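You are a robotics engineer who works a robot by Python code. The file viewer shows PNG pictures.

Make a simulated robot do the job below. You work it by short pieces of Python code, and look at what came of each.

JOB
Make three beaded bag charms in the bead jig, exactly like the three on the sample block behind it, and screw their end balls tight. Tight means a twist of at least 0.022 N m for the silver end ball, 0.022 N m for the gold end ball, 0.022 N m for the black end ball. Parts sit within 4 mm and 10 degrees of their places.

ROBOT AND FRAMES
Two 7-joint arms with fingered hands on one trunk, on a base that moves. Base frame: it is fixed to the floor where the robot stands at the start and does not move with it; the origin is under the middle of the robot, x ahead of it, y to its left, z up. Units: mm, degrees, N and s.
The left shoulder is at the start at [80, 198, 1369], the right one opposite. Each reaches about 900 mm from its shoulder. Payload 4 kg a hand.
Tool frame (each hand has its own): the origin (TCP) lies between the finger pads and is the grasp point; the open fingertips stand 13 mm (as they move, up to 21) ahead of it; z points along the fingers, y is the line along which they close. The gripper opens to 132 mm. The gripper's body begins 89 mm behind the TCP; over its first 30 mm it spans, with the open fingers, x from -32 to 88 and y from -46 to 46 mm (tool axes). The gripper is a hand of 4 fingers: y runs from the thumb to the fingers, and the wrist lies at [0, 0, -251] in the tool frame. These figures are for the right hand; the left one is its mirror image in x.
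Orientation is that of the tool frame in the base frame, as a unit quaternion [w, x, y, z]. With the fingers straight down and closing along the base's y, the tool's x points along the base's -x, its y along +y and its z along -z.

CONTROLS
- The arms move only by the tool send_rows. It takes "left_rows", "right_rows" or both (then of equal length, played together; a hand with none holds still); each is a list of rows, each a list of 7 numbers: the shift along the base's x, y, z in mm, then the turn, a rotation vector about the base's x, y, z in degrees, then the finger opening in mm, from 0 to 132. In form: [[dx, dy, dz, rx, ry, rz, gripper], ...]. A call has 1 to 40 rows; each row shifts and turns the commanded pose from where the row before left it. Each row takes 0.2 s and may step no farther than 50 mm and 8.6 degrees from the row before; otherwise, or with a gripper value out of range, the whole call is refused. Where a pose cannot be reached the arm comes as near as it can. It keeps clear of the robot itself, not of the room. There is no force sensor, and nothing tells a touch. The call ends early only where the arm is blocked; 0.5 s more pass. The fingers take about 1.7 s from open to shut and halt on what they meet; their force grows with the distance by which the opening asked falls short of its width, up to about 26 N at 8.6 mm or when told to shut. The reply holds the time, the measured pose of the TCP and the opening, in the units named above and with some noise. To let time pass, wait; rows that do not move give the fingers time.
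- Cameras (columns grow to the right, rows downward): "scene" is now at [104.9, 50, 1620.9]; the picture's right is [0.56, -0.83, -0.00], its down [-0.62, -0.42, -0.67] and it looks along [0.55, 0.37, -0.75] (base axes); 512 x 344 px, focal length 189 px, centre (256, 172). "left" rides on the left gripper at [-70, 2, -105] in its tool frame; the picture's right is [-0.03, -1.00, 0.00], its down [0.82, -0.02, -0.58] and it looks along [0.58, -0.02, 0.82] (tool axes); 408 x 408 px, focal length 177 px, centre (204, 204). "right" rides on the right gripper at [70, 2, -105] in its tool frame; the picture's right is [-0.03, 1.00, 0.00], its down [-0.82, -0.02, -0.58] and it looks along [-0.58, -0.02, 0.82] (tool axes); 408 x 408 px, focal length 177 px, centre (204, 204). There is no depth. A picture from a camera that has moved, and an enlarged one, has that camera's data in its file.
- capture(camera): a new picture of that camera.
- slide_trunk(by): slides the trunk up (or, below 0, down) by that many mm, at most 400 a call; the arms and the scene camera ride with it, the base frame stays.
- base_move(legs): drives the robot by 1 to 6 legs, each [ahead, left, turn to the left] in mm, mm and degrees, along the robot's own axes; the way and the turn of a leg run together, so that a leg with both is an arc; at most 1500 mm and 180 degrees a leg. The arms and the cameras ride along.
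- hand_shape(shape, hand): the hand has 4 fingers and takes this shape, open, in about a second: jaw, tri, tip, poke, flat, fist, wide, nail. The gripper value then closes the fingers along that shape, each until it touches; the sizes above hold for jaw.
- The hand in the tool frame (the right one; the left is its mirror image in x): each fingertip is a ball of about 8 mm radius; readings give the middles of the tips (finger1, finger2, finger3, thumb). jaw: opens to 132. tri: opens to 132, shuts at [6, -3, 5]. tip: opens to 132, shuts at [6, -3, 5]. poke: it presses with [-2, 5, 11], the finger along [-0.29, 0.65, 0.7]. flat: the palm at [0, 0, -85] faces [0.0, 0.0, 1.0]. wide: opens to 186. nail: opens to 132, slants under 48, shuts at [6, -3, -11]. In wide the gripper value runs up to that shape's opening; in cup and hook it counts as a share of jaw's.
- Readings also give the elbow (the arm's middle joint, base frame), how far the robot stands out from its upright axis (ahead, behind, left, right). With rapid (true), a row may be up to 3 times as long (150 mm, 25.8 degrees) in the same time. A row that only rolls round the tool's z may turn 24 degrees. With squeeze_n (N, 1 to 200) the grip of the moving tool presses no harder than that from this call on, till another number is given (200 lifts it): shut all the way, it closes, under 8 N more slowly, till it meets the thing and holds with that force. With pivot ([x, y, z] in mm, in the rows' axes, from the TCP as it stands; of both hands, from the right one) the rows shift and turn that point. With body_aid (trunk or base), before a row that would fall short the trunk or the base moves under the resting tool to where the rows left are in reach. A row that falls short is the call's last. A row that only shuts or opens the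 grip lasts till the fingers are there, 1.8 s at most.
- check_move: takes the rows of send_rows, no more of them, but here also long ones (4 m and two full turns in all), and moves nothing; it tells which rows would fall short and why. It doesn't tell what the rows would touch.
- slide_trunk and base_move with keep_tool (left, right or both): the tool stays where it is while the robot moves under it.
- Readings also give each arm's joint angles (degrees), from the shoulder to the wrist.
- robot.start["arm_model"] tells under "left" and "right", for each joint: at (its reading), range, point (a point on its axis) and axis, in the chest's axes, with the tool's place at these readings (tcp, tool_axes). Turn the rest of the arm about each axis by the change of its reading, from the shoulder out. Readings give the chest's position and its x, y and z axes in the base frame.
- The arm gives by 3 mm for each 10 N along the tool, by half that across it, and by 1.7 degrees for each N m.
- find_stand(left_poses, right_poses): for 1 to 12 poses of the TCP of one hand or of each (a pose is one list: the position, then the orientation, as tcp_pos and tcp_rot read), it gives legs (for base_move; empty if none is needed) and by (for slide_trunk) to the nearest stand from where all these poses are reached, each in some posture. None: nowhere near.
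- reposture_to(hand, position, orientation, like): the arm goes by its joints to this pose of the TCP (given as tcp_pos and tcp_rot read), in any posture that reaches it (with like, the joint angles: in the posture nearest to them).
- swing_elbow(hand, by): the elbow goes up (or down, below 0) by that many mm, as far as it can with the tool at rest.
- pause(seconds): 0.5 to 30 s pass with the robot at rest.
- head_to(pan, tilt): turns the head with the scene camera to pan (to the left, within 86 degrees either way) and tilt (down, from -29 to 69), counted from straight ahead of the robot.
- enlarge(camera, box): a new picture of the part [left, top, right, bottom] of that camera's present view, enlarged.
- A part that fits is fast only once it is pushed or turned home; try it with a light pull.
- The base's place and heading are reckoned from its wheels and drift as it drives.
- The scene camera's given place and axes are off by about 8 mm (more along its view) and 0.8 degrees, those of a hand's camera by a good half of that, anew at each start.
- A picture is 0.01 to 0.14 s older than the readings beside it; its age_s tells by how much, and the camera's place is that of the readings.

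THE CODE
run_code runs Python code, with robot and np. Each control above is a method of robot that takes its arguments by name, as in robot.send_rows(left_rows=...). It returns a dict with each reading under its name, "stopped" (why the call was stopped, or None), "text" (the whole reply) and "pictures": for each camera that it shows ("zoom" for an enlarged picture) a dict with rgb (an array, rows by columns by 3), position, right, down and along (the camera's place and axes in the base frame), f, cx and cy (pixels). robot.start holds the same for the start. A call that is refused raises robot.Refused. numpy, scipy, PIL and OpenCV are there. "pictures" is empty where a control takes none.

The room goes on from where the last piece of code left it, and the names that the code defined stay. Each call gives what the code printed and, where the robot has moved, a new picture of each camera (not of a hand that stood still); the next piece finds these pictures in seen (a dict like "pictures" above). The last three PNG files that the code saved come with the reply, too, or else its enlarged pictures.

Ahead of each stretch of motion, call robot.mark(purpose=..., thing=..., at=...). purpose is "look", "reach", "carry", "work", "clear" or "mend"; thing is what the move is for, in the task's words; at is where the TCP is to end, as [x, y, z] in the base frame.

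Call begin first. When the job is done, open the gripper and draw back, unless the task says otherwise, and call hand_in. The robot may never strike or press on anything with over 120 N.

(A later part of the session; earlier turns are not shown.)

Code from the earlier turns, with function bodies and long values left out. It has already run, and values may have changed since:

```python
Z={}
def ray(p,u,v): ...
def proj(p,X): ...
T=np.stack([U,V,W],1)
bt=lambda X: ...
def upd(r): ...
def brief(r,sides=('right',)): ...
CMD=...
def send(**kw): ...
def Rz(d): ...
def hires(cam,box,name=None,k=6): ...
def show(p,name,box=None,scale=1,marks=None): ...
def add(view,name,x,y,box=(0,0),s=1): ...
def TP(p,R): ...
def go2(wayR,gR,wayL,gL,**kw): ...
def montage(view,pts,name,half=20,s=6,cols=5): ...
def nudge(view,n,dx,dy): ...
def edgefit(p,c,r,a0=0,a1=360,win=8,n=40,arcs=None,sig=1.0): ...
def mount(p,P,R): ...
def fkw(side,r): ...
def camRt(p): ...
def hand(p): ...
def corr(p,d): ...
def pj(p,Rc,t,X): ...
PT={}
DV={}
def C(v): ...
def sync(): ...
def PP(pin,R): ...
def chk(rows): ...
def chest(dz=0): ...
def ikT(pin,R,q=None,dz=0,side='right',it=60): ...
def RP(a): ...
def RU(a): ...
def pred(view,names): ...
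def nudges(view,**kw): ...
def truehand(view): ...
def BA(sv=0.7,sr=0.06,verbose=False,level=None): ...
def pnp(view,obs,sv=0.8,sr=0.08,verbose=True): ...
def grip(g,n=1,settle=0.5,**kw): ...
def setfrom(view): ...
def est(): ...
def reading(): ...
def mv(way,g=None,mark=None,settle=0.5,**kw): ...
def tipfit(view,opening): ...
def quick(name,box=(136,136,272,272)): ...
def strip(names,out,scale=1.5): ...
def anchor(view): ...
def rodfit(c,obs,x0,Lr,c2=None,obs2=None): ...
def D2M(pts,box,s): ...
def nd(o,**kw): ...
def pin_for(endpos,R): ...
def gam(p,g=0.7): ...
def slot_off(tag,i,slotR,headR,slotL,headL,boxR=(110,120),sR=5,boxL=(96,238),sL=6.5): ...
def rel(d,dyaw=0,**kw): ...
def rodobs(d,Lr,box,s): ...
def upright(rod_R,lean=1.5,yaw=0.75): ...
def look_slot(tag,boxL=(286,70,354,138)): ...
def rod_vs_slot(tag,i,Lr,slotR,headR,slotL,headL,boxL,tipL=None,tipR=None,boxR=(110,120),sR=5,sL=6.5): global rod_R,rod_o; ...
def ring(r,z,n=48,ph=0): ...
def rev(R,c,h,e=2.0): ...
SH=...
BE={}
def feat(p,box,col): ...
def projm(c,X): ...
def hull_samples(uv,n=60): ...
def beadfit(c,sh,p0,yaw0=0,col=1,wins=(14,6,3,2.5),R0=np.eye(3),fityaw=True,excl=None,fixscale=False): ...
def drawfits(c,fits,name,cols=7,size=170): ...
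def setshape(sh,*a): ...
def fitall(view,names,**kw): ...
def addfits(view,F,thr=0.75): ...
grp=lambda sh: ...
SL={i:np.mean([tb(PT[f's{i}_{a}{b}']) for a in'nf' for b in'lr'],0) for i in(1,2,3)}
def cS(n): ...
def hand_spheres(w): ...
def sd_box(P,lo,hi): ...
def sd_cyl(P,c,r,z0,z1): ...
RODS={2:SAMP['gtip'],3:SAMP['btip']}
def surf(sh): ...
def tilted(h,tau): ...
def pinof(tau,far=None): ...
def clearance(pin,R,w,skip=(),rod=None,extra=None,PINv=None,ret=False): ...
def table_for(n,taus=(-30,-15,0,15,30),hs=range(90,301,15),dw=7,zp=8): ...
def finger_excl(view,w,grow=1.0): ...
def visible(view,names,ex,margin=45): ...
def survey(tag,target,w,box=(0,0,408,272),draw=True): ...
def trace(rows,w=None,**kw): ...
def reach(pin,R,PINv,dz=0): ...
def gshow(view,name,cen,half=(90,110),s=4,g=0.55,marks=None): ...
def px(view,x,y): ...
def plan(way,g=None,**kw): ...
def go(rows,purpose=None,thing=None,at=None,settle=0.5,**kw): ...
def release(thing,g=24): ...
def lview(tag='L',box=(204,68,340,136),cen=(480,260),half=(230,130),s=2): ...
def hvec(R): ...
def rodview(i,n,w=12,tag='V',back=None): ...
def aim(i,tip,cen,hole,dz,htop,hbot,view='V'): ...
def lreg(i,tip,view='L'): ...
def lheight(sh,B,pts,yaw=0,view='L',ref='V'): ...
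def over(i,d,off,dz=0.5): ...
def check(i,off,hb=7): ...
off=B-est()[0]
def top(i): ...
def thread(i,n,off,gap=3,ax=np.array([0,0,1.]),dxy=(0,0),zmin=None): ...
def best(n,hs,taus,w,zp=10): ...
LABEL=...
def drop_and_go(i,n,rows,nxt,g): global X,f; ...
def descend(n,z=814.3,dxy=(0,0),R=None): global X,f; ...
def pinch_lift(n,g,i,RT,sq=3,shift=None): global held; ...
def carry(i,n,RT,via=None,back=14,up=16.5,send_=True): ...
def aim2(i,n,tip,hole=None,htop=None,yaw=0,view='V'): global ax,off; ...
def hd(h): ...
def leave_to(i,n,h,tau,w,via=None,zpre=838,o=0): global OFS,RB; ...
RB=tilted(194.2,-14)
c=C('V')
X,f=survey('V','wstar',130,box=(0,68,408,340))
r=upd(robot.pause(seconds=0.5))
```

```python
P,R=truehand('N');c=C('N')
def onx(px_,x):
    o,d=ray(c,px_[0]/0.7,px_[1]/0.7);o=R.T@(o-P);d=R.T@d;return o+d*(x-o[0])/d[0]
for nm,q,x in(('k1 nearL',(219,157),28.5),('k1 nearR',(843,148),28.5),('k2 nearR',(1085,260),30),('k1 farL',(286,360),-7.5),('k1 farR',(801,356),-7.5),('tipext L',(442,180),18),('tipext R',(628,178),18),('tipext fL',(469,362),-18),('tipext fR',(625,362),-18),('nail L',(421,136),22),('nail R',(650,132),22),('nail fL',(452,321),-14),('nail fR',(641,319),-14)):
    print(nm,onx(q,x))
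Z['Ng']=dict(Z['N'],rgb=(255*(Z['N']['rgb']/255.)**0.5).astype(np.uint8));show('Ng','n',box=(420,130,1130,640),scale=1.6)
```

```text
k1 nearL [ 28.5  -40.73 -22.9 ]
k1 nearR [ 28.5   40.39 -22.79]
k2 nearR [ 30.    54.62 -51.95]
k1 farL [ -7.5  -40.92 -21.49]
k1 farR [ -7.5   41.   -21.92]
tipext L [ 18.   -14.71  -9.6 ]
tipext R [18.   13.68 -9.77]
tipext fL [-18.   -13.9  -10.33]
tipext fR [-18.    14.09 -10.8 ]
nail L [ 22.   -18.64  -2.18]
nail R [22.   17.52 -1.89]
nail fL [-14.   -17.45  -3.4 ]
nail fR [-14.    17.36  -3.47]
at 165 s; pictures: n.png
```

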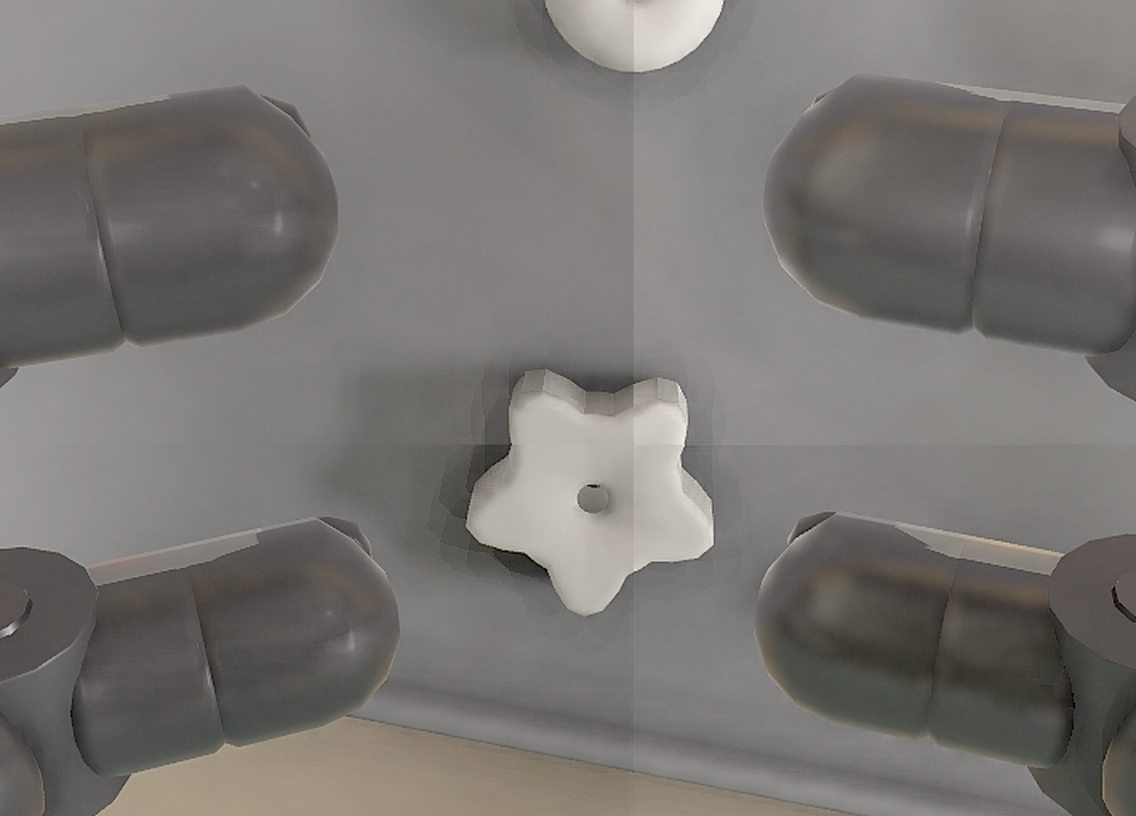

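```python
SHAPE='nail'
_hs_jaw=globals().get('_hs_jaw',hand_spheres)
def hand_spheres(w):
    if SHAPE=='jaw': return _hs_jaw(w)
    S=[];k=(w-28)/2
    for x in(18,-18):
        for s in(1,-1):
            pts=np.array([[x,s*(22+k),-11],[x,s*(41+k),-22],[x,s*(54.6+0.5*k),-52],[x,s*32,-89]]);rr=[8.2,10,12,13]
            for i in range(3):
                for t_ in np.linspace(0,1,5)[:-1]: S.append([*(pts[i]*(1-t_)+pts[i+1]*t_),rr[i]*(1-t_)+rr[i+1]*t_])
    return np.r_[np.array(S),_hs_jaw(w)[48:]]
def pinof(tau,far=None): return np.array([-18 if (tau<0 if far is None else far) else 18,0,5. if SHAPE=='jaw' else -11.])
PIN=pinof(-14);n='wstar';print(BE[n])
def cl4(n,p,h,tau,w,k=4,**kw): return [(float(round(v,1)),k_) for v,k_ in sorted((v,k_) for k_,v in clearance(p,tilted(h,tau),w,PINv=pinof(tau),ret=True,**kw).items())[:k]]
for arm in(80.8,296.8,224.8,152.8):
    h=(arm+90)%360 if 90<(arm+90)%360<270 else (arm-90)%360
    for tau in(-18,-14,-10,-6):
        print(arm,round(h,1),tau,cl4(n,np.r_[BE[n]['p'][:2],814]+2.2*hd(arm),h,tau,30))
```

```text
{'sh': 'star', 'col': 0, 'p': array([902.07, 213.08, 808.15]), 'yaw': np.float64(8.800604594109457), 'on': True, 'off': array([ 5.54,  1.19, -6.67])}
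80.8 170.8 -18 [(-1.4, 'wall'), (-0.8, 'black'), (2.7, 'wstar'), (8.2, 'white2')]
80.8 170.8 -14 [(-0.9, 'black'), (2.7, 'wstar'), (5.9, 'white2'), (14.1, 'wall')]
80.8 170.8 -10 [(-1.0, 'black'), (2.7, 'wstar'), (3.7, 'white2'), (16.9, 'rim')]
80.8 170.8 -6 [(-1.1, 'black'), (1.7, 'white2'), (2.7, 'wstar'), (17.4, 'rim')]
296.8 206.8 -18 [(2.7, 'wstar'), (3.1, 'wall'), (7.8, 'rim'), (8.0, 'white2')]
296.8 206.8 -14 [(2.7, 'wstar'), (5.7, 'white2'), (8.2, 'rim'), (10.8, 'black')]
296.8 206.8 -10 [(2.7, 'wstar'), (3.5, 'white2'), (8.6, 'rim'), (11.4, 'black')]
296.8 206.8 -6 [(1.4, 'white2'), (2.7, 'wstar'), (8.9, 'rim'), (12.0, 'black')]
224.8 134.8 -18 [(2.7, 'wstar'), (4.6, 'rim'), (6.1, 'black'), (8.0, 'white2')]
224.8 134.8 -14 [(2.7, 'wstar'), (4.0, 'black'), (4.8, 'rim'), (5.9, 'white2')]
224.8 134.8 -10 [(2.0, 'black'), (2.7, 'wstar'), (3.9, 'white2'), (5.0, 'rim')]
224.8 134.8 -6 [(0.1, 'black'), (1.9, 'white2'), (2.7, 'wstar'), (5.2, 'rim')]
152.8 242.8 -18 [(2.4, 'rim'), (2.7, 'wstar'), (8.2, 'white2'), (22.4, 'pinkH')]
152.8 242.8 -14 [(2.6, 'rim'), (2.7, 'wstar'), (6.2, 'white2'), (23.0, 'pinkH')]
152.8 242.8 -10 [(2.7, 'wstar'), (2.7, 'rim'), (4.2, 'white2'), (23.6, 'pinkH')]
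152.8 242.8 -6 [(2.1, 'white2'), (2.7, 'wstar'), (2.8, 'rim'), (24.2, 'pinkH')]
at 165 s; pictures: none, as the robot has not moved
```

```python
X,f=survey('V','wstar',28,box=(0,68,408,340),draw=False)
BE['wstar']['p'][:2]=X[:2];PT['c_wstar']=bt(BE['wstar']['p'])
RB=tilted(206.8,-13);OFS=2.2*hd(296.8);p=np.r_[X[:2],0]+OFS
rows=plan([(p+[0,0,826],RB),(p+[0,0,813],RB)],g=31,vmax=14,blend=0.4);print(trace(rows,skip=('wstar',)))
r=go(rows)
X,f=survey('V','wstar',31,box=(0,68,408,340),draw=False);pe,Re=est();c=C('V')
gshow('V','v',proj(c,bt(X)),half=(200,150),s=2,marks={'pin':proj(c,bt(pe))});print('bead - pinch',X-pe,OFS)
```

```text
pnp V [ 0.62 -1.01 -0.75  0.12  0.07 -0.  ] rms 1.24 max 2.9
used ['pstar', 'ystar', 'blackR', 'wstar', 'white2', 'pinkH', 'blueC', 'blueD'] | pinch [893.16 210.93 858.9 ] | bead [902.29 213.03 808.15] map diff [ 0.22 -0.05  0.  ] yaw 8.8 scale 1.003 inl 1.00
[(24, 'wall'), (23, 'wall'), (23, 'wall'), (22, 'wall'), (22, 'wall'), (21, 'wall'), (20, 'white2'), (15, 'white2'), (11, 'white2'), (7, 'white2'), (6, 'white2'), (4, 'white2')]
t 167.3 rows 6 read [902.94 210.89 813.43] est [903.28 211.07 813.  ] open 30.0 q [1.3, 21.4, 23.2, 27.2, 148.0, 101.6, 55.8]
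pnp V [-0.15 -0.3   0.07  0.01  0.12  0.14] rms 1.05 max 2.0
used ['whiteR', 'wstar', 'white2', 'blueC'] | pinch [902.79 211.22 813.07] | bead [902.19 213.2  808.15] map diff [-0.1   0.17  0.  ] yaw 8.1 scale 1.002 inl 0.90
bead - pinch [-0.6   1.98 -4.92] [ 0.99 -1.96  0.  ]
at 167 s; pictures: scene, right, v.png
```

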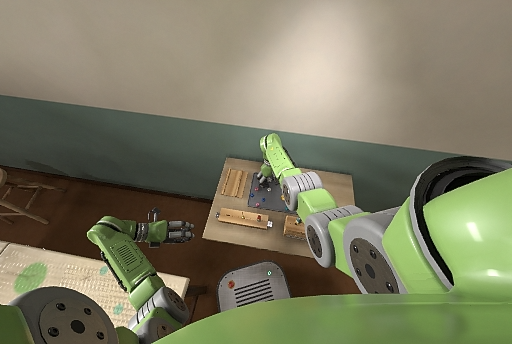

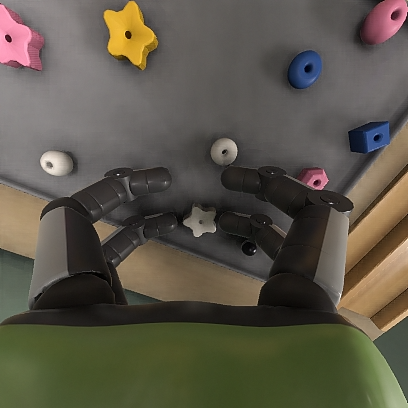

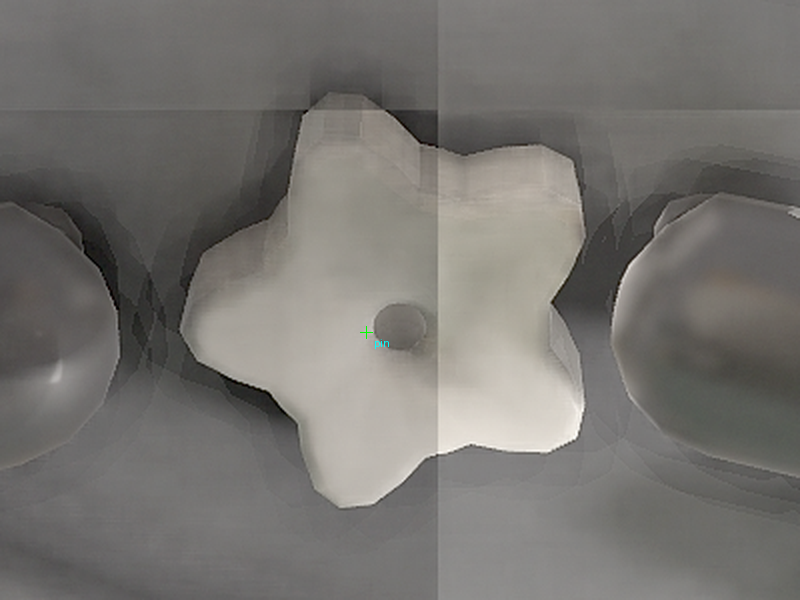

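```python
d=T@(0.5*hd(206.8)+[0,0,-1.6])
r=send(right_rows=[[*map(float,d),0,0,0,30],[0,0,0,0,0,0,30],[0,0,0,0,0,0,15]],squeeze_n=5);print(r['clock'],r['right_opening'],r['right_fingertips'])
r=upd(robot.pause(seconds=0.5));print(r['clock'],r['right_opening'],r['right_fingertips'])
X2,f=survey('V','wstar',22,box=(0,68,408,340),draw=False);pe,Re=est();c=C('V')
gshow('V','v',proj(c,bt(X)),half=(200,150),s=2,marks={'pin':proj(c,bt(pe))});print('bead - pinch',X2-pe)
```

```text
169.0 18.7 [[17.4, 10.6, -13.9], [-17.6, 18.7, -10.6], [-18.9, -17.7, -11.1], [18.3, -16.2, -11.9]]
169.6 18.7 [[17.6, 10.2, -12.8], [-17.6, 18.7, -10.6], [-18.9, -17.7, -11.1], [18.3, -16.2, -11.9]]
pnp V [ 0.85 -1.61 -0.77  0.05  0.1  -0.02] rms 2.00 max 4.2
used ['wstar', 'white2', 'blueC'] | pinch [901.84 212.24 811.79] | bead [902.58 212.97 808.15] map diff [ 0.29 -0.06  0.  ] yaw 8.7 scale 0.995 inl 0.69
bead - pinch [ 0.74  0.73 -3.64]
at 172 s; pictures: scene, right, v.png
```

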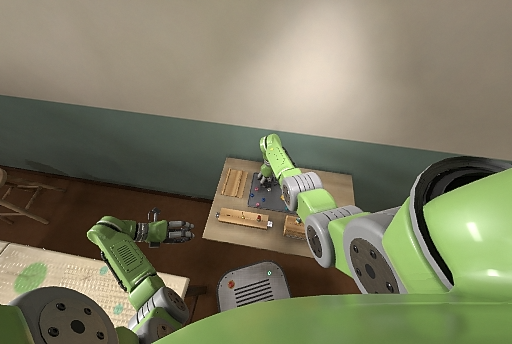

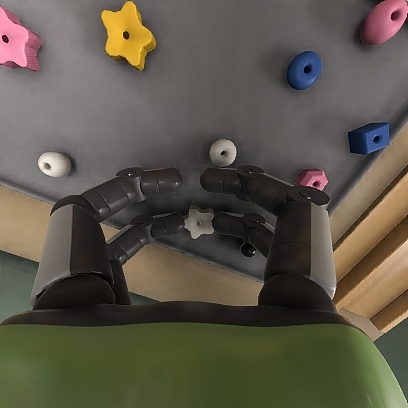

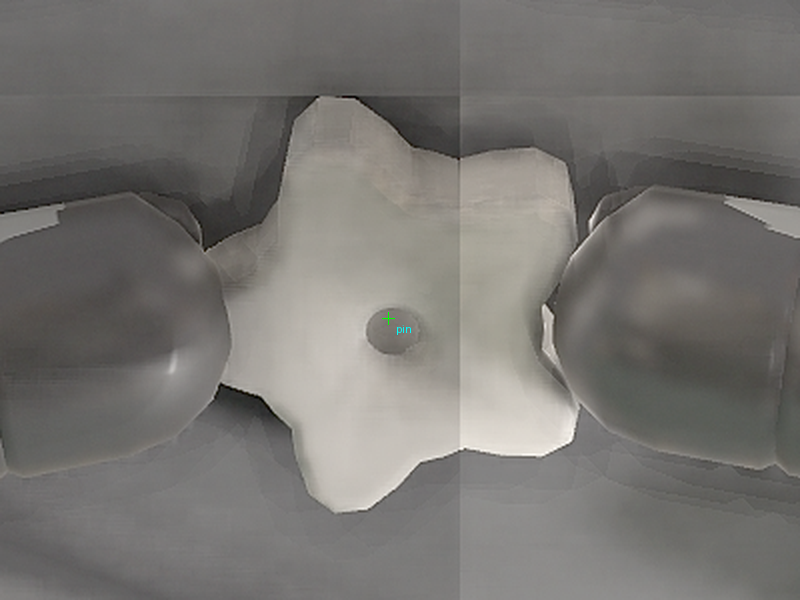

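```python
def lift(n,i,RT,dz=28):
    pe,Re=est();BE[n]['on']=False;BE[n]['off']=np.r_[X[:2],BE[n]['p'][2]]-pe
    g=CMD['right'][2];rows=[[0,0,z_,0,0,0,g] for z_ in(4,8,8,dz-20)]
    r=go(rows,'carry',LABEL[n],PP(np.r_[SL[i][:2],top(i)+12],RT)[0]);print(r['right_fingertips'])
    hires('right',[136,136,272,272],'G1');anchor('G1')
    gshow('G1','g',proj(C('G1'),bt(est()[0]+BE[n]['off'])),half=(170,130),s=2)
RT=tilted(197,-13);X=X2
lift('wstar',3,RT)
```

```text
t 173.5 rows 4 read [901.94 211.11 839.51] est [901.84 212.24 839.79] open 18.3 q [1.2, 16.1, 30.8, 30.2, 144.5, 109.0, 52.4]
[[17.6, 10.2, -12.8], [-17.6, 18.7, -10.6], [-18.9, -17.7, -11.1], [18.3, -16.2, -11.9]]
at 173 s; pictures: scene, right, g.png
```

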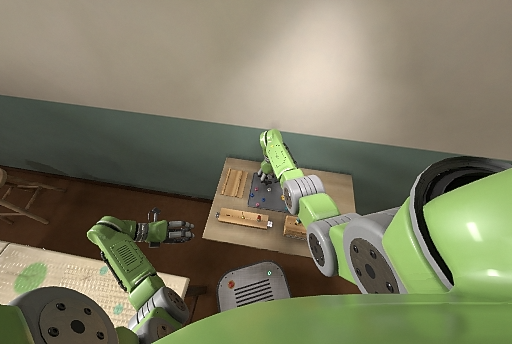

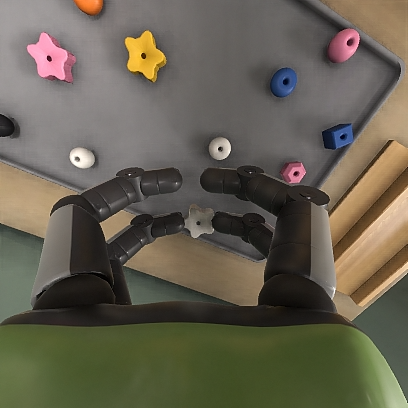

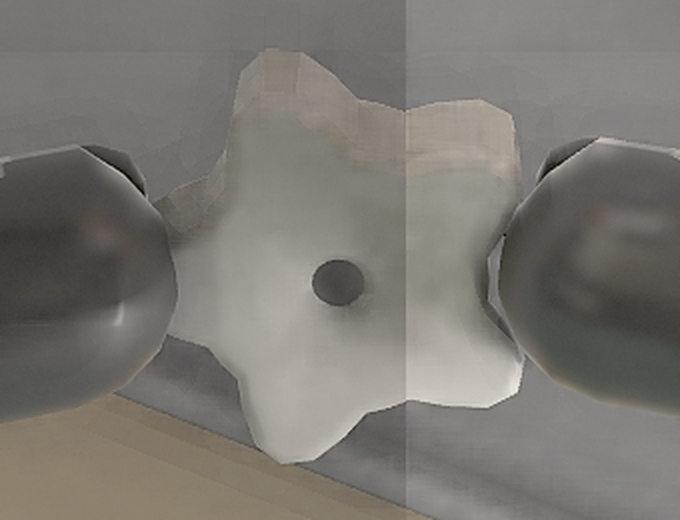

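```python
rows=carry(3,'wstar',RT,back=16,up=14.5)
```

```text
9 (23, 'rod2')
t 176.2 rows 9 read [696.94 231.54 916.1 ] est [695.93 232.87 915.  ] open 18.3 q [-16.4, -36.1, 65.6, 64.5, 134.9, 134.9, 64.9]
pnp V [ 1.28 -0.1  -0.01 -0.02 -0.01 -0.01] rms 0.78 max 2.6
used ['purple', 'silver', 'white1', 'white2', 'pinkH', 'blueC', 'blueD'] pinch [697.24 231.91 915.91]
at 176 s; pictures: scene, right, v.png, l.png
```

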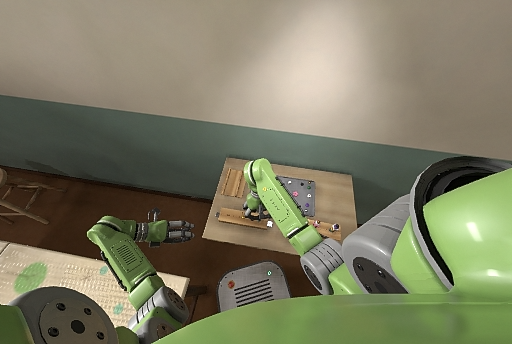

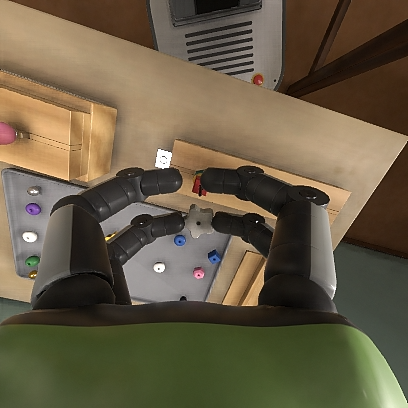

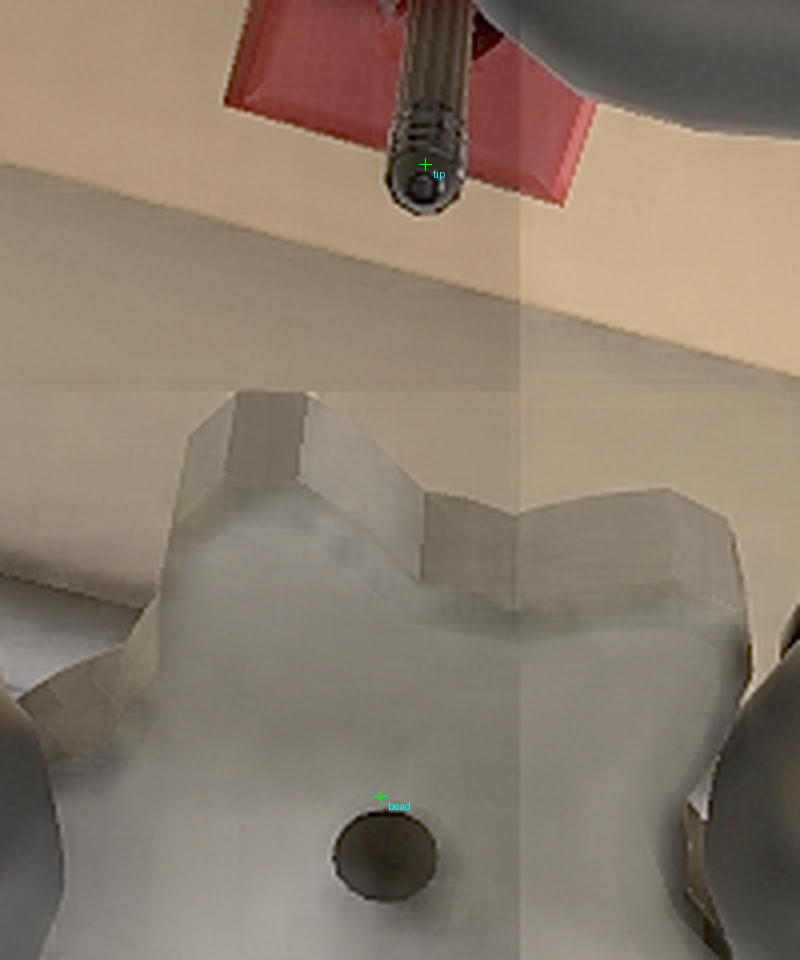

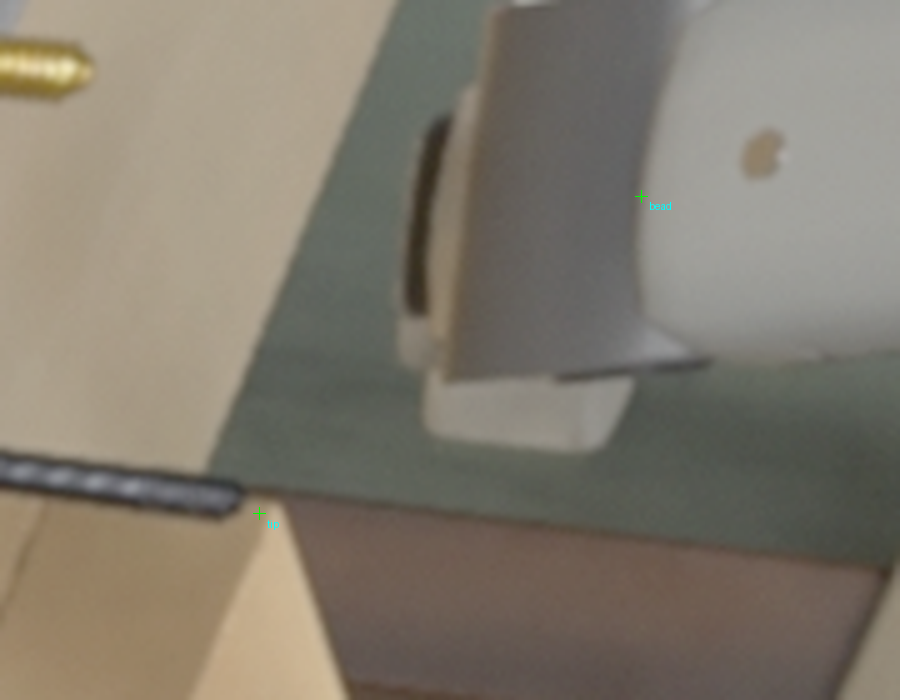

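```python
d=aim2(3,'wstar',(424,187),(385,856),htop=4.15,yaw=-1)
lreg(3,(243,497))
B=lheight('star',est()[0]+off,[(425,418),(445,437),(520,446),(595,452),(630,385),(400,345)],yaw=-1);print(B,B-est()[0])
```

```text
tip [681.42 228.35 900.5 ] moved [0.79 0.16 0.  ]
bead [697.83 232.47 912.27] off [ 0.59  0.56 -3.64] yaw 0.3 scale 0.982 inl 0.67 lean [-4.31 -2.76] shift [-16.72  -4.32  -7.62]
left shift [ 0.79  0.21 -0.36 -0.    0.03  0.02]
along ray [0.47] res [ 0.26  0.05 -0.03  0.82  0.83  1.89]
[698.05 232.51 911.85] [ 0.81  0.6  -4.06]
at 176 s; pictures: fits.png
```

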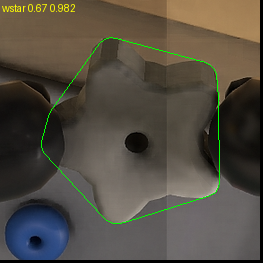

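```python
ax=np.array([0,0,1.]);off=B-est()[0];d=RODS[3]-B
over(3,d,off,dz=-3)
```

```text
t 177.5 rows 3 read [680.96 228.55 913.3 ] est [680.61 227.75 912.91] open 18.3 q [-18.0, -39.0, 64.9, 67.8, 135.8, 134.1, 67.0]
pnp V [ 0.2  -0.3  -0.41 -0.05 -0.01  0.03] rms 0.99 max 2.3
used ['purple', 'silver', 'white2', 'pinkH', 'blueC', 'blueD', 'pinkR'] bead - tip [-0.2   0.25  7.96]
at 178 s; pictures: scene, right, v.png, l.png
```

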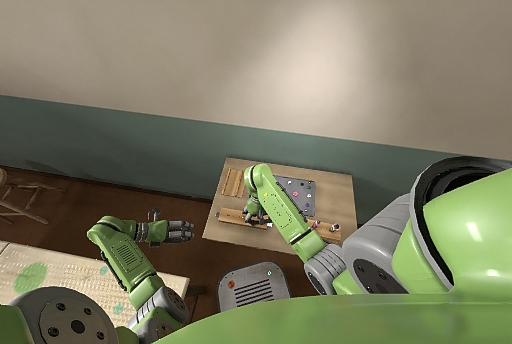

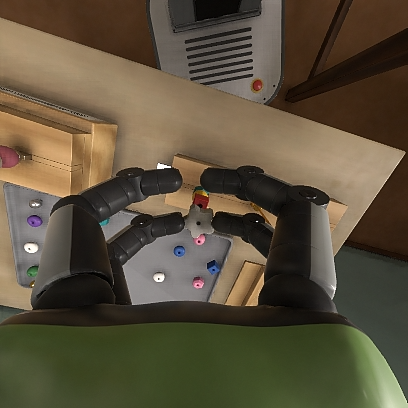

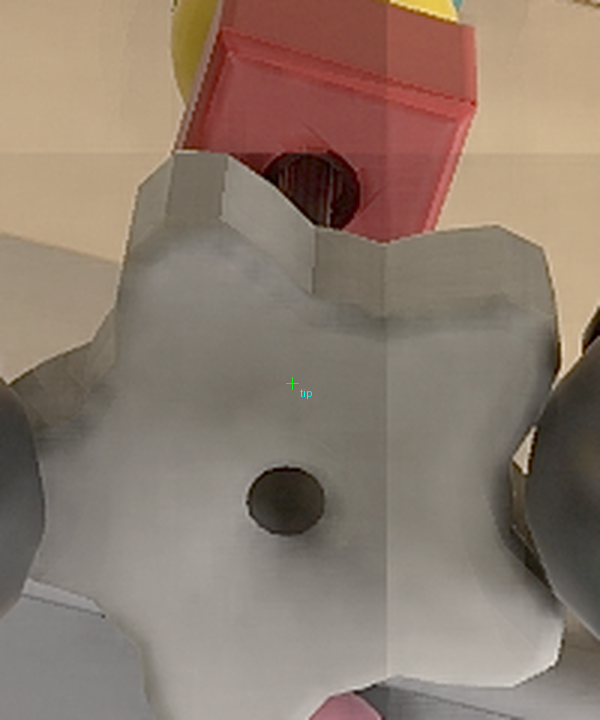

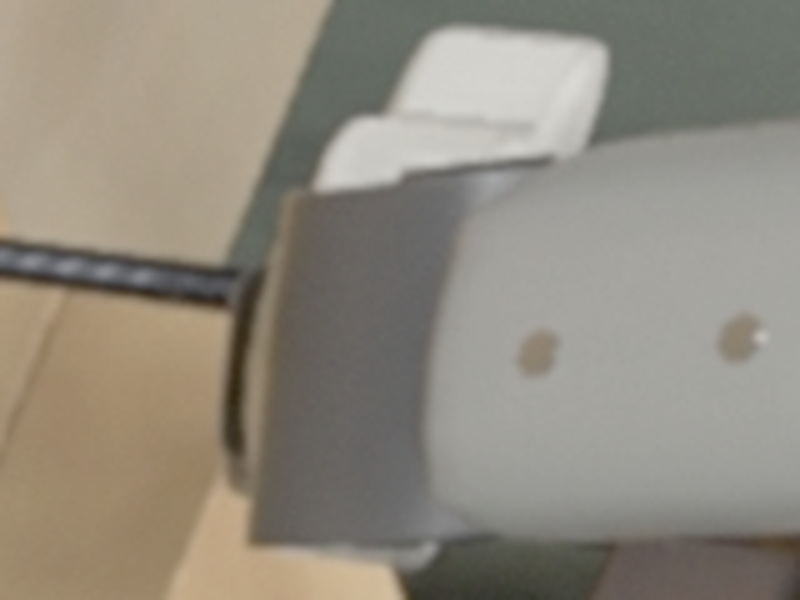

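```python
pe,Re=est()
r=go(plan([(pe+[0.2,-0.25,-9],Re)],n=3))
hires('right',[136,136,272,272],'G1');anchor('G1');gshow('G1','g',proj(C('G1'),bt(est()[0]+BE['wstar']['off'])),half=(170,130),s=2)
```

```text
t 178.9 rows 3 read [679.91 228.12 902.4 ] est [680.62 227.75 903.53] open 18.3 q [-18.1, -37.9, 62.9, 67.6, 137.1, 132.2, 68.3]
at 179 s; pictures: scene, right, g.png
```

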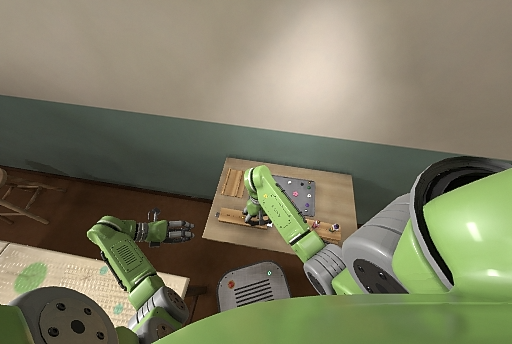

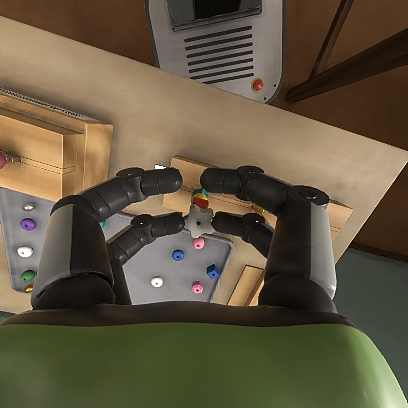

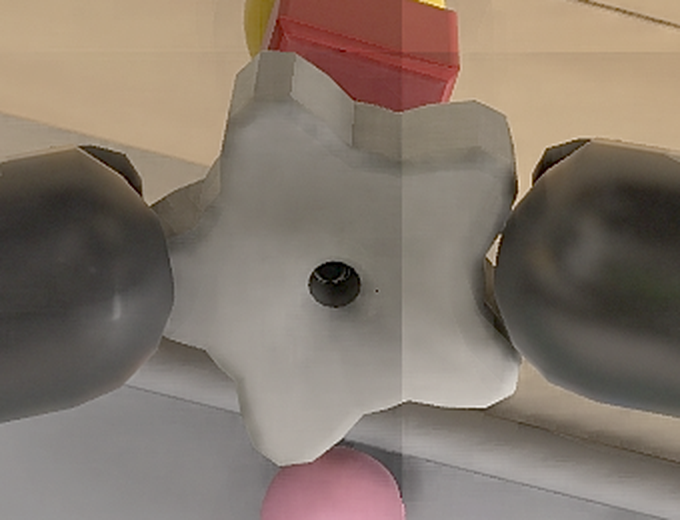

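```python
pe,Re=est()
r=go(plan([(pe+[-0.2,0,-14.3],Re)],n=3))
def scan(n,w,taus=(-30,-24,-18,-12),hs=range(90,271,10),z=812,o=None):
    for tau in taus:
        out=[]
        for h in hs:
            c,k=clearance(np.r_[BE[n]['p'][:2],z],tilted(h,tau),w,skip=(n,),PINv=pinof(tau))
            if c>0: out.append('%d:%.0f%s'%(h,c,k[:3]))
        print(n,tau,' '.join(out))
scan('purple',25)
```

```text
t 180.4 rows 3 read [680.41 228.78 888.2 ] est [680.42 227.75 889.23] open 18.3 q [-18.1, -36.4, 60.1, 67.3, 138.9, 129.3, 70.0]
purple -30 110:1sil 120:5sil 130:4rim 140:3rim 150:2rim 160:1rim 170:1rim 180:1rim 190:1rim 200:2rim 210:3rim 220:5rim 230:2sil
purple -24 110:1sil 120:5sil 130:5rim 140:3rim 150:2rim 160:1rim 170:1rim 180:1rim 190:1rim 200:2rim 210:3rim 220:5rim 230:2sil
purple -18 110:1sil 120:5sil 130:3sil 140:2sil 150:3rim 160:1rim 170:1rim 180:1rim 190:1rim 200:2sil 210:3sil 220:5sil 230:2sil
purple -12 110:1sil 120:4blo 130:1sil 150:1sil 160:2rim 170:1rim 180:1rim 190:1sil 210:1sil 220:4rim 230:2sil
at 180 s; pictures: scene, right
```

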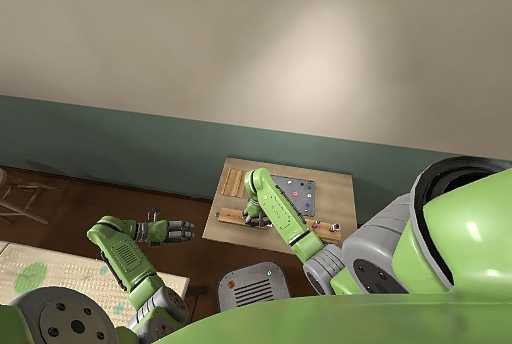

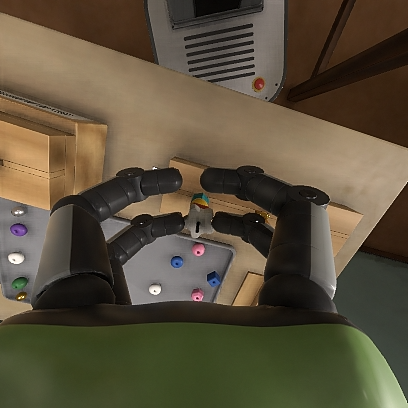

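```python
sync()
rows=leave_to(3,'purple',220,-17,26,via=[((792,150,885),tilted(208,-15)),((801,45,862),tilted(218,-17))])
for x in rows[:2]: x[6]=33
drop_and_go(3,'wstar',rows,'purple',33)
```

```text
11 (8, 'rod2') True
released 181.5 32.2
t 184.6 rows 11 read [800.77  15.58 836.89] est [800.46  15.37 838.  ] open 25.6 q [22.1, -24.6, 60.4, 43.4, 132.4, 113.9, 16.5]
pnp V [ 0.56 -0.13  0.97  0.01  0.04  0.07] rms 1.45 max 2.8
used ['purple', 'pstar', 'green'] | pinch [800.37  15.18 837.02] | bead [800.45  15.36 808.55] map diff [-0.01 -0.01  0.  ] yaw 360.0 scale 0.999 inl 0.93
at 185 s; pictures: scene, right, fits.png, l.png
```

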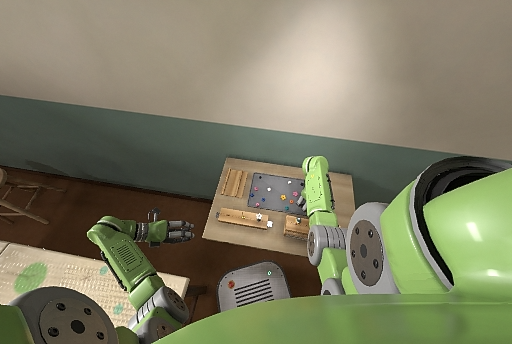

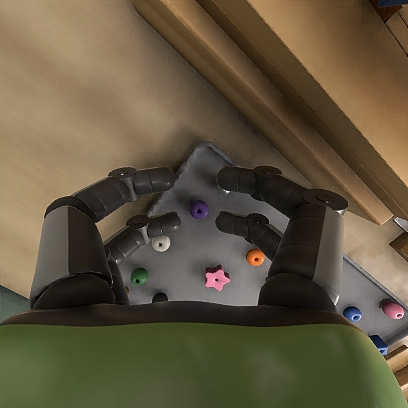

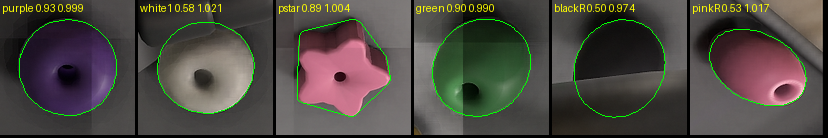

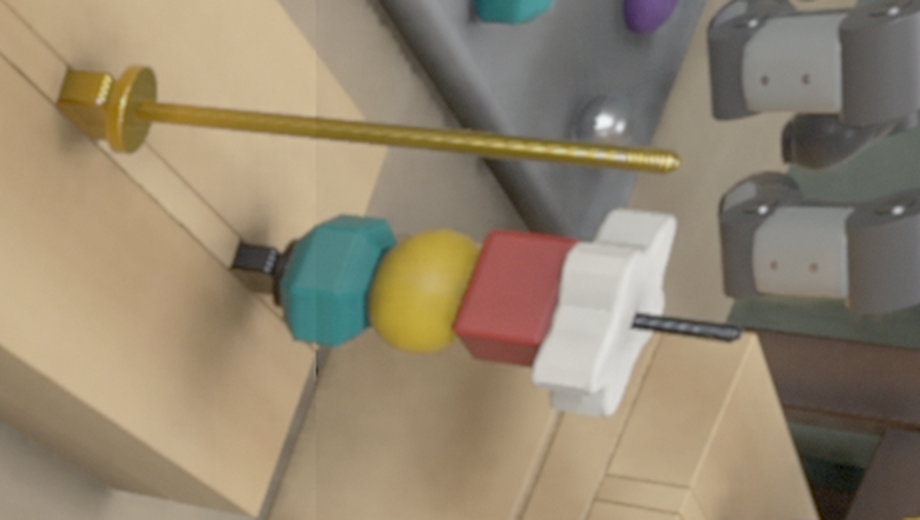

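```python
descend('purple',z=811.3)
```

```text
t 186.1 rows 3 read [801.19  15.06 812.16] est [800.45  15.36 811.3 ] open 25.9 q [22.1, -21.3, 55.1, 42.2, 134.9, 108.9, 19.8]
pnp V [ 1.45  0.24 -0.3  -0.01  0.01 -0.  ] rms 0.13 max 0.2
used ['purple', 'white1'] | pinch [800.42  15.27 813.7 ] | bead [800.48  15.35 808.55] map diff [ 0.02 -0.02  0.  ] yaw 360.0 scale 1.008 inl 0.83
bead - pinch [ 0.06  0.08 -5.15]
at 188 s; pictures: scene, right, v.png
```

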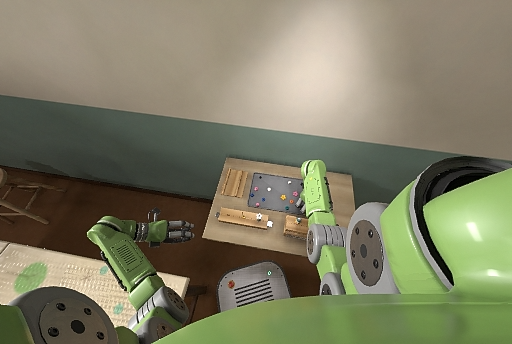

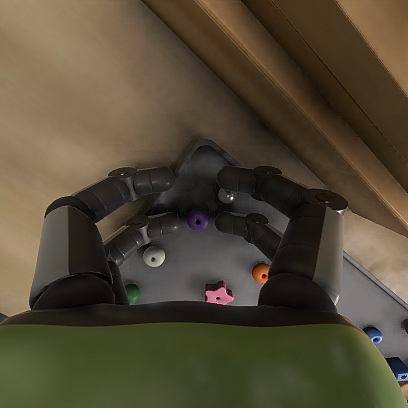

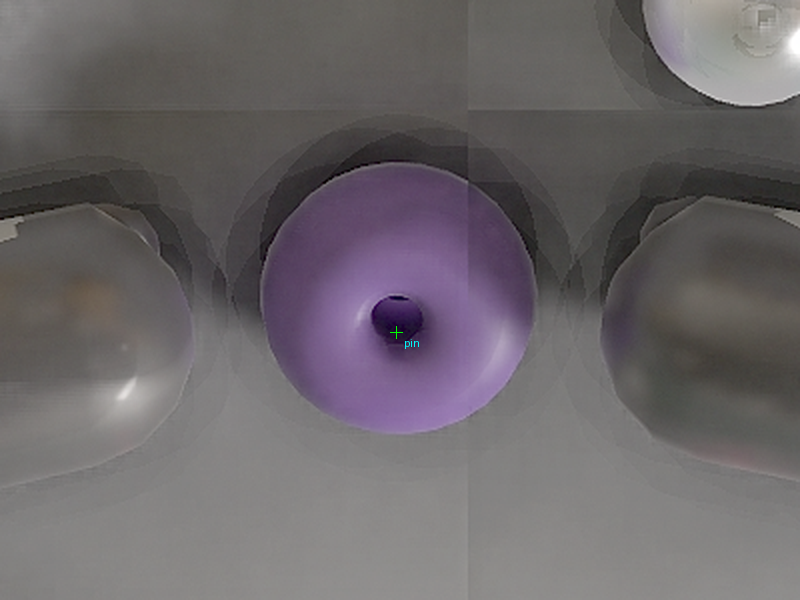

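```python
def shut(n,g,sq=5,shift=None):
    global X2
    w=CMD['right'][2];rows=[[0,0,0,0,0,0,g]]
    if shift is not None: rows=[[*map(float,T@np.array(shift)),0,0,0,w],[0,0,0,0,0,0,w]]+rows
    r=send(right_rows=rows,squeeze_n=sq);print(r['clock'],r['right_opening'],r['right_fingertips'])
    r=upd(robot.pause(seconds=0.5));print(r['clock'],r['right_opening'],r['right_fingertips'])
    hires('right',[136,136,272,272],'G0');anchor('G0');gshow('G0','g',proj(C('G0'),bt(X)),half=(170,130),s=2)
CMD['right'][0][2]-=1.3
shut('purple',8,sq=4)
```

```text
193.0 12.9 [[18.4, 10.0, -13.5], [-18.0, 14.1, -10.9], [-17.6, -13.1, -12.5], [17.4, -14.1, -11.9]]
193.6 12.9 [[18.4, 10.0, -13.5], [-18.0, 14.1, -10.9], [-17.6, -13.1, -12.5], [17.4, -14.1, -11.9]]
at 194 s; pictures: scene, right, g.png
```

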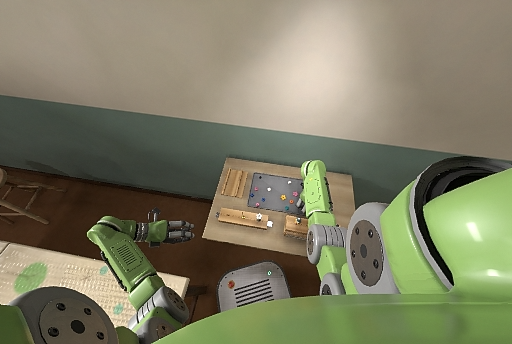

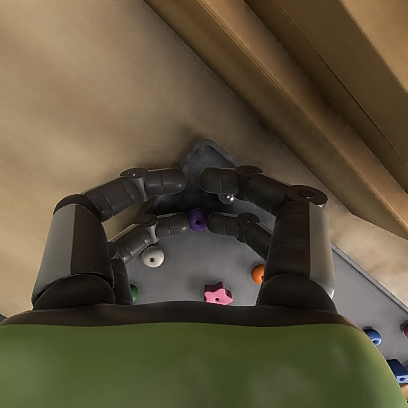

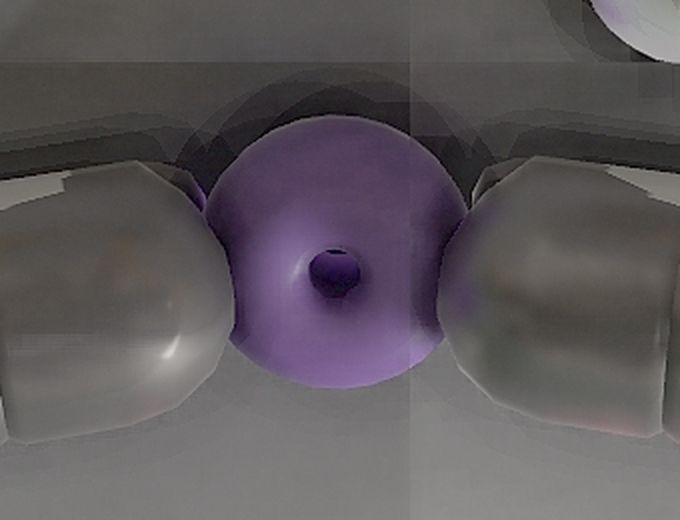

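```python
RT=tilted(195,-17)
lift('purple',3,RT)
```

```text
t 195.4 rows 4 read [800.44  15.8  838.54] est [800.42  15.27 840.4 ] open 12.8 q [22.0, -25.2, 60.5, 44.5, 132.1, 114.3, 15.9]
[[18.4, 10.0, -13.5], [-18.1, 14.0, -10.6], [-17.4, -13.7, -10.6], [17.4, -14.1, -11.9]]
at 195 s; pictures: scene, right, g.png
```

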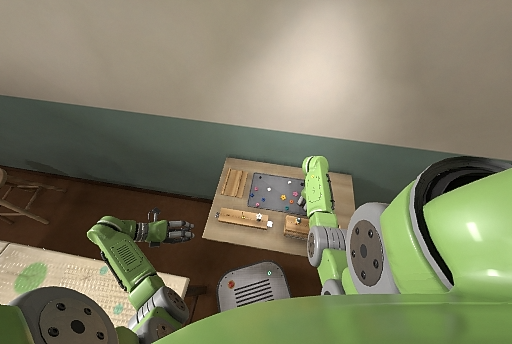

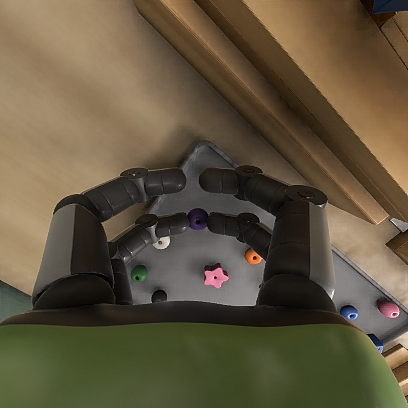

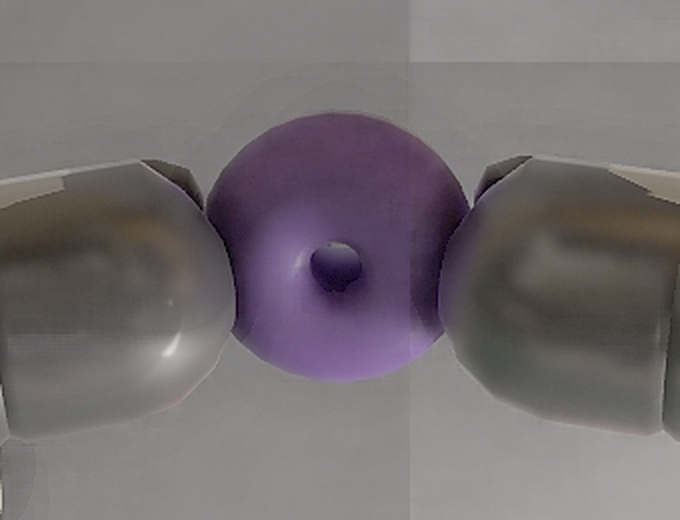

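```python
rows=carry(3,'purple',RT,via=[((800,90,880),tilted(212,-17)),((770,200,915),tilted(200,-17))],back=13,up=15)
```

```text
11 (17, 'block')
t 198.4 rows 11 read [694.17 231.9  914.36] est [693.98 231.72 915.5 ] open 12.8 q [-14.8, -34.0, 66.3, 60.5, 135.0, 138.6, 63.1]
pnp V [ 0.24  0.4  -0.31 -0.05  0.01 -0.03] rms 0.71 max 1.9
used ['silver', 'white2', 'pinkH', 'blueC', 'blueD', 'pinkR'] pinch [694.25 231.72 914.76]
at 198 s; pictures: scene, right, v.png, l.png
```

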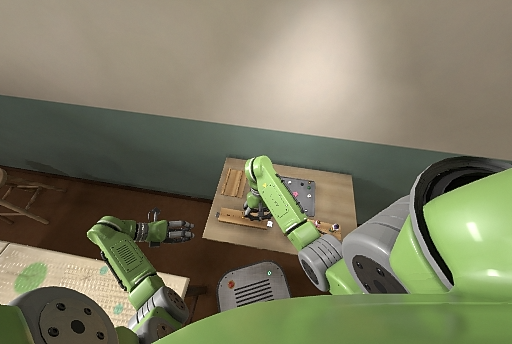

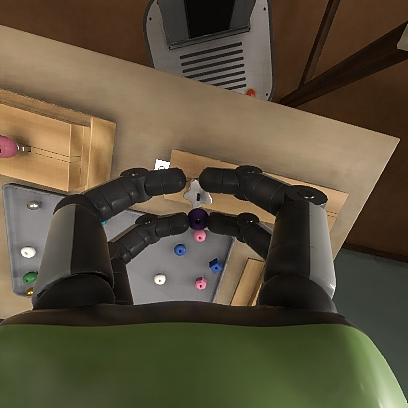

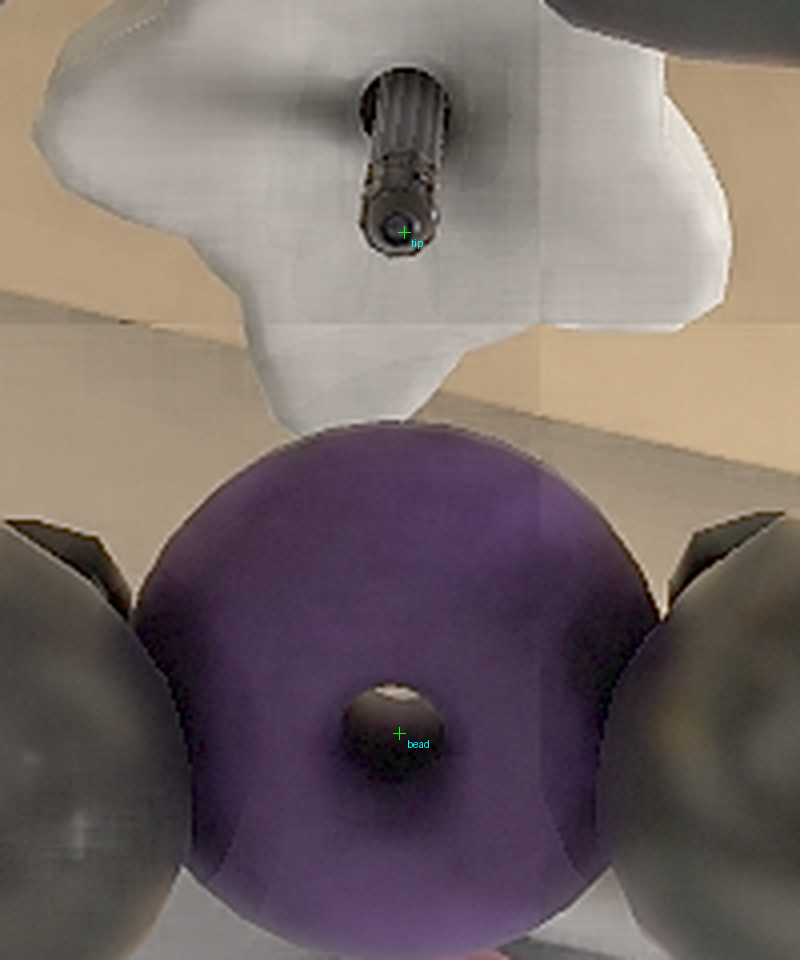

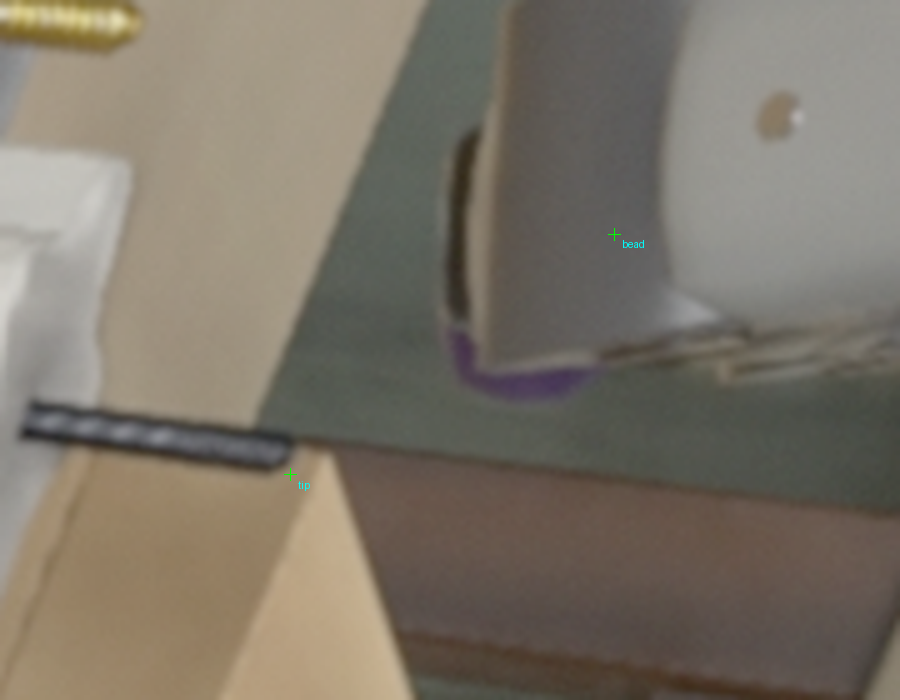

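```python
d=aim2(3,'purple',(397,227),(394,733),htop=3.0)
lreg(3,(297,451))
B=lheight('rond',est()[0]+off,[(446,335),(458,378),(490,396),(530,402),(568,394),(594,372)]);print(B,B-est()[0])
ax=np.array([0,0,1.]);off=B-est()[0];d=RODS[3]-B
over(3,d,off,dz=-1.5)
```

```text
tip [681.29 228.07 900.5 ] moved [-0.13 -0.28  0.  ]
bead [693.45 231.42 910.91] off [-0.8  -0.3  -3.85] yaw 0.0 scale 0.996 inl 0.63 lean [-0.44 -0.7 ] shift [-12.19  -3.41  -5.86]
left shift [-0.    0.98  0.49 -0.04 -0.01  0.02]
along ray [0.72] res [ 1.43  2.24  1.5   1.36  1.05 -0.2 ]
[693.73 231.47 910.25] [-0.52 -0.25 -4.52]
t 199.9 rows 3 read [682.02 228.72 913.96] est [681.81 228.32 913.26] open 12.8 q [-15.7, -36.5, 66.2, 63.1, 135.5, 138.2, 64.3]
pnp V [-0.1  -0.39  1.55 -0.02  0.03  0.01] rms 0.71 max 2.0
used ['silver', 'white2', 'pinkH', 'blueC', 'blueD', 'pinkR'] bead - tip [ 0.22 -0.01  8.17]
at 200 s; pictures: scene, right, fits.png, v.png, l.png
```

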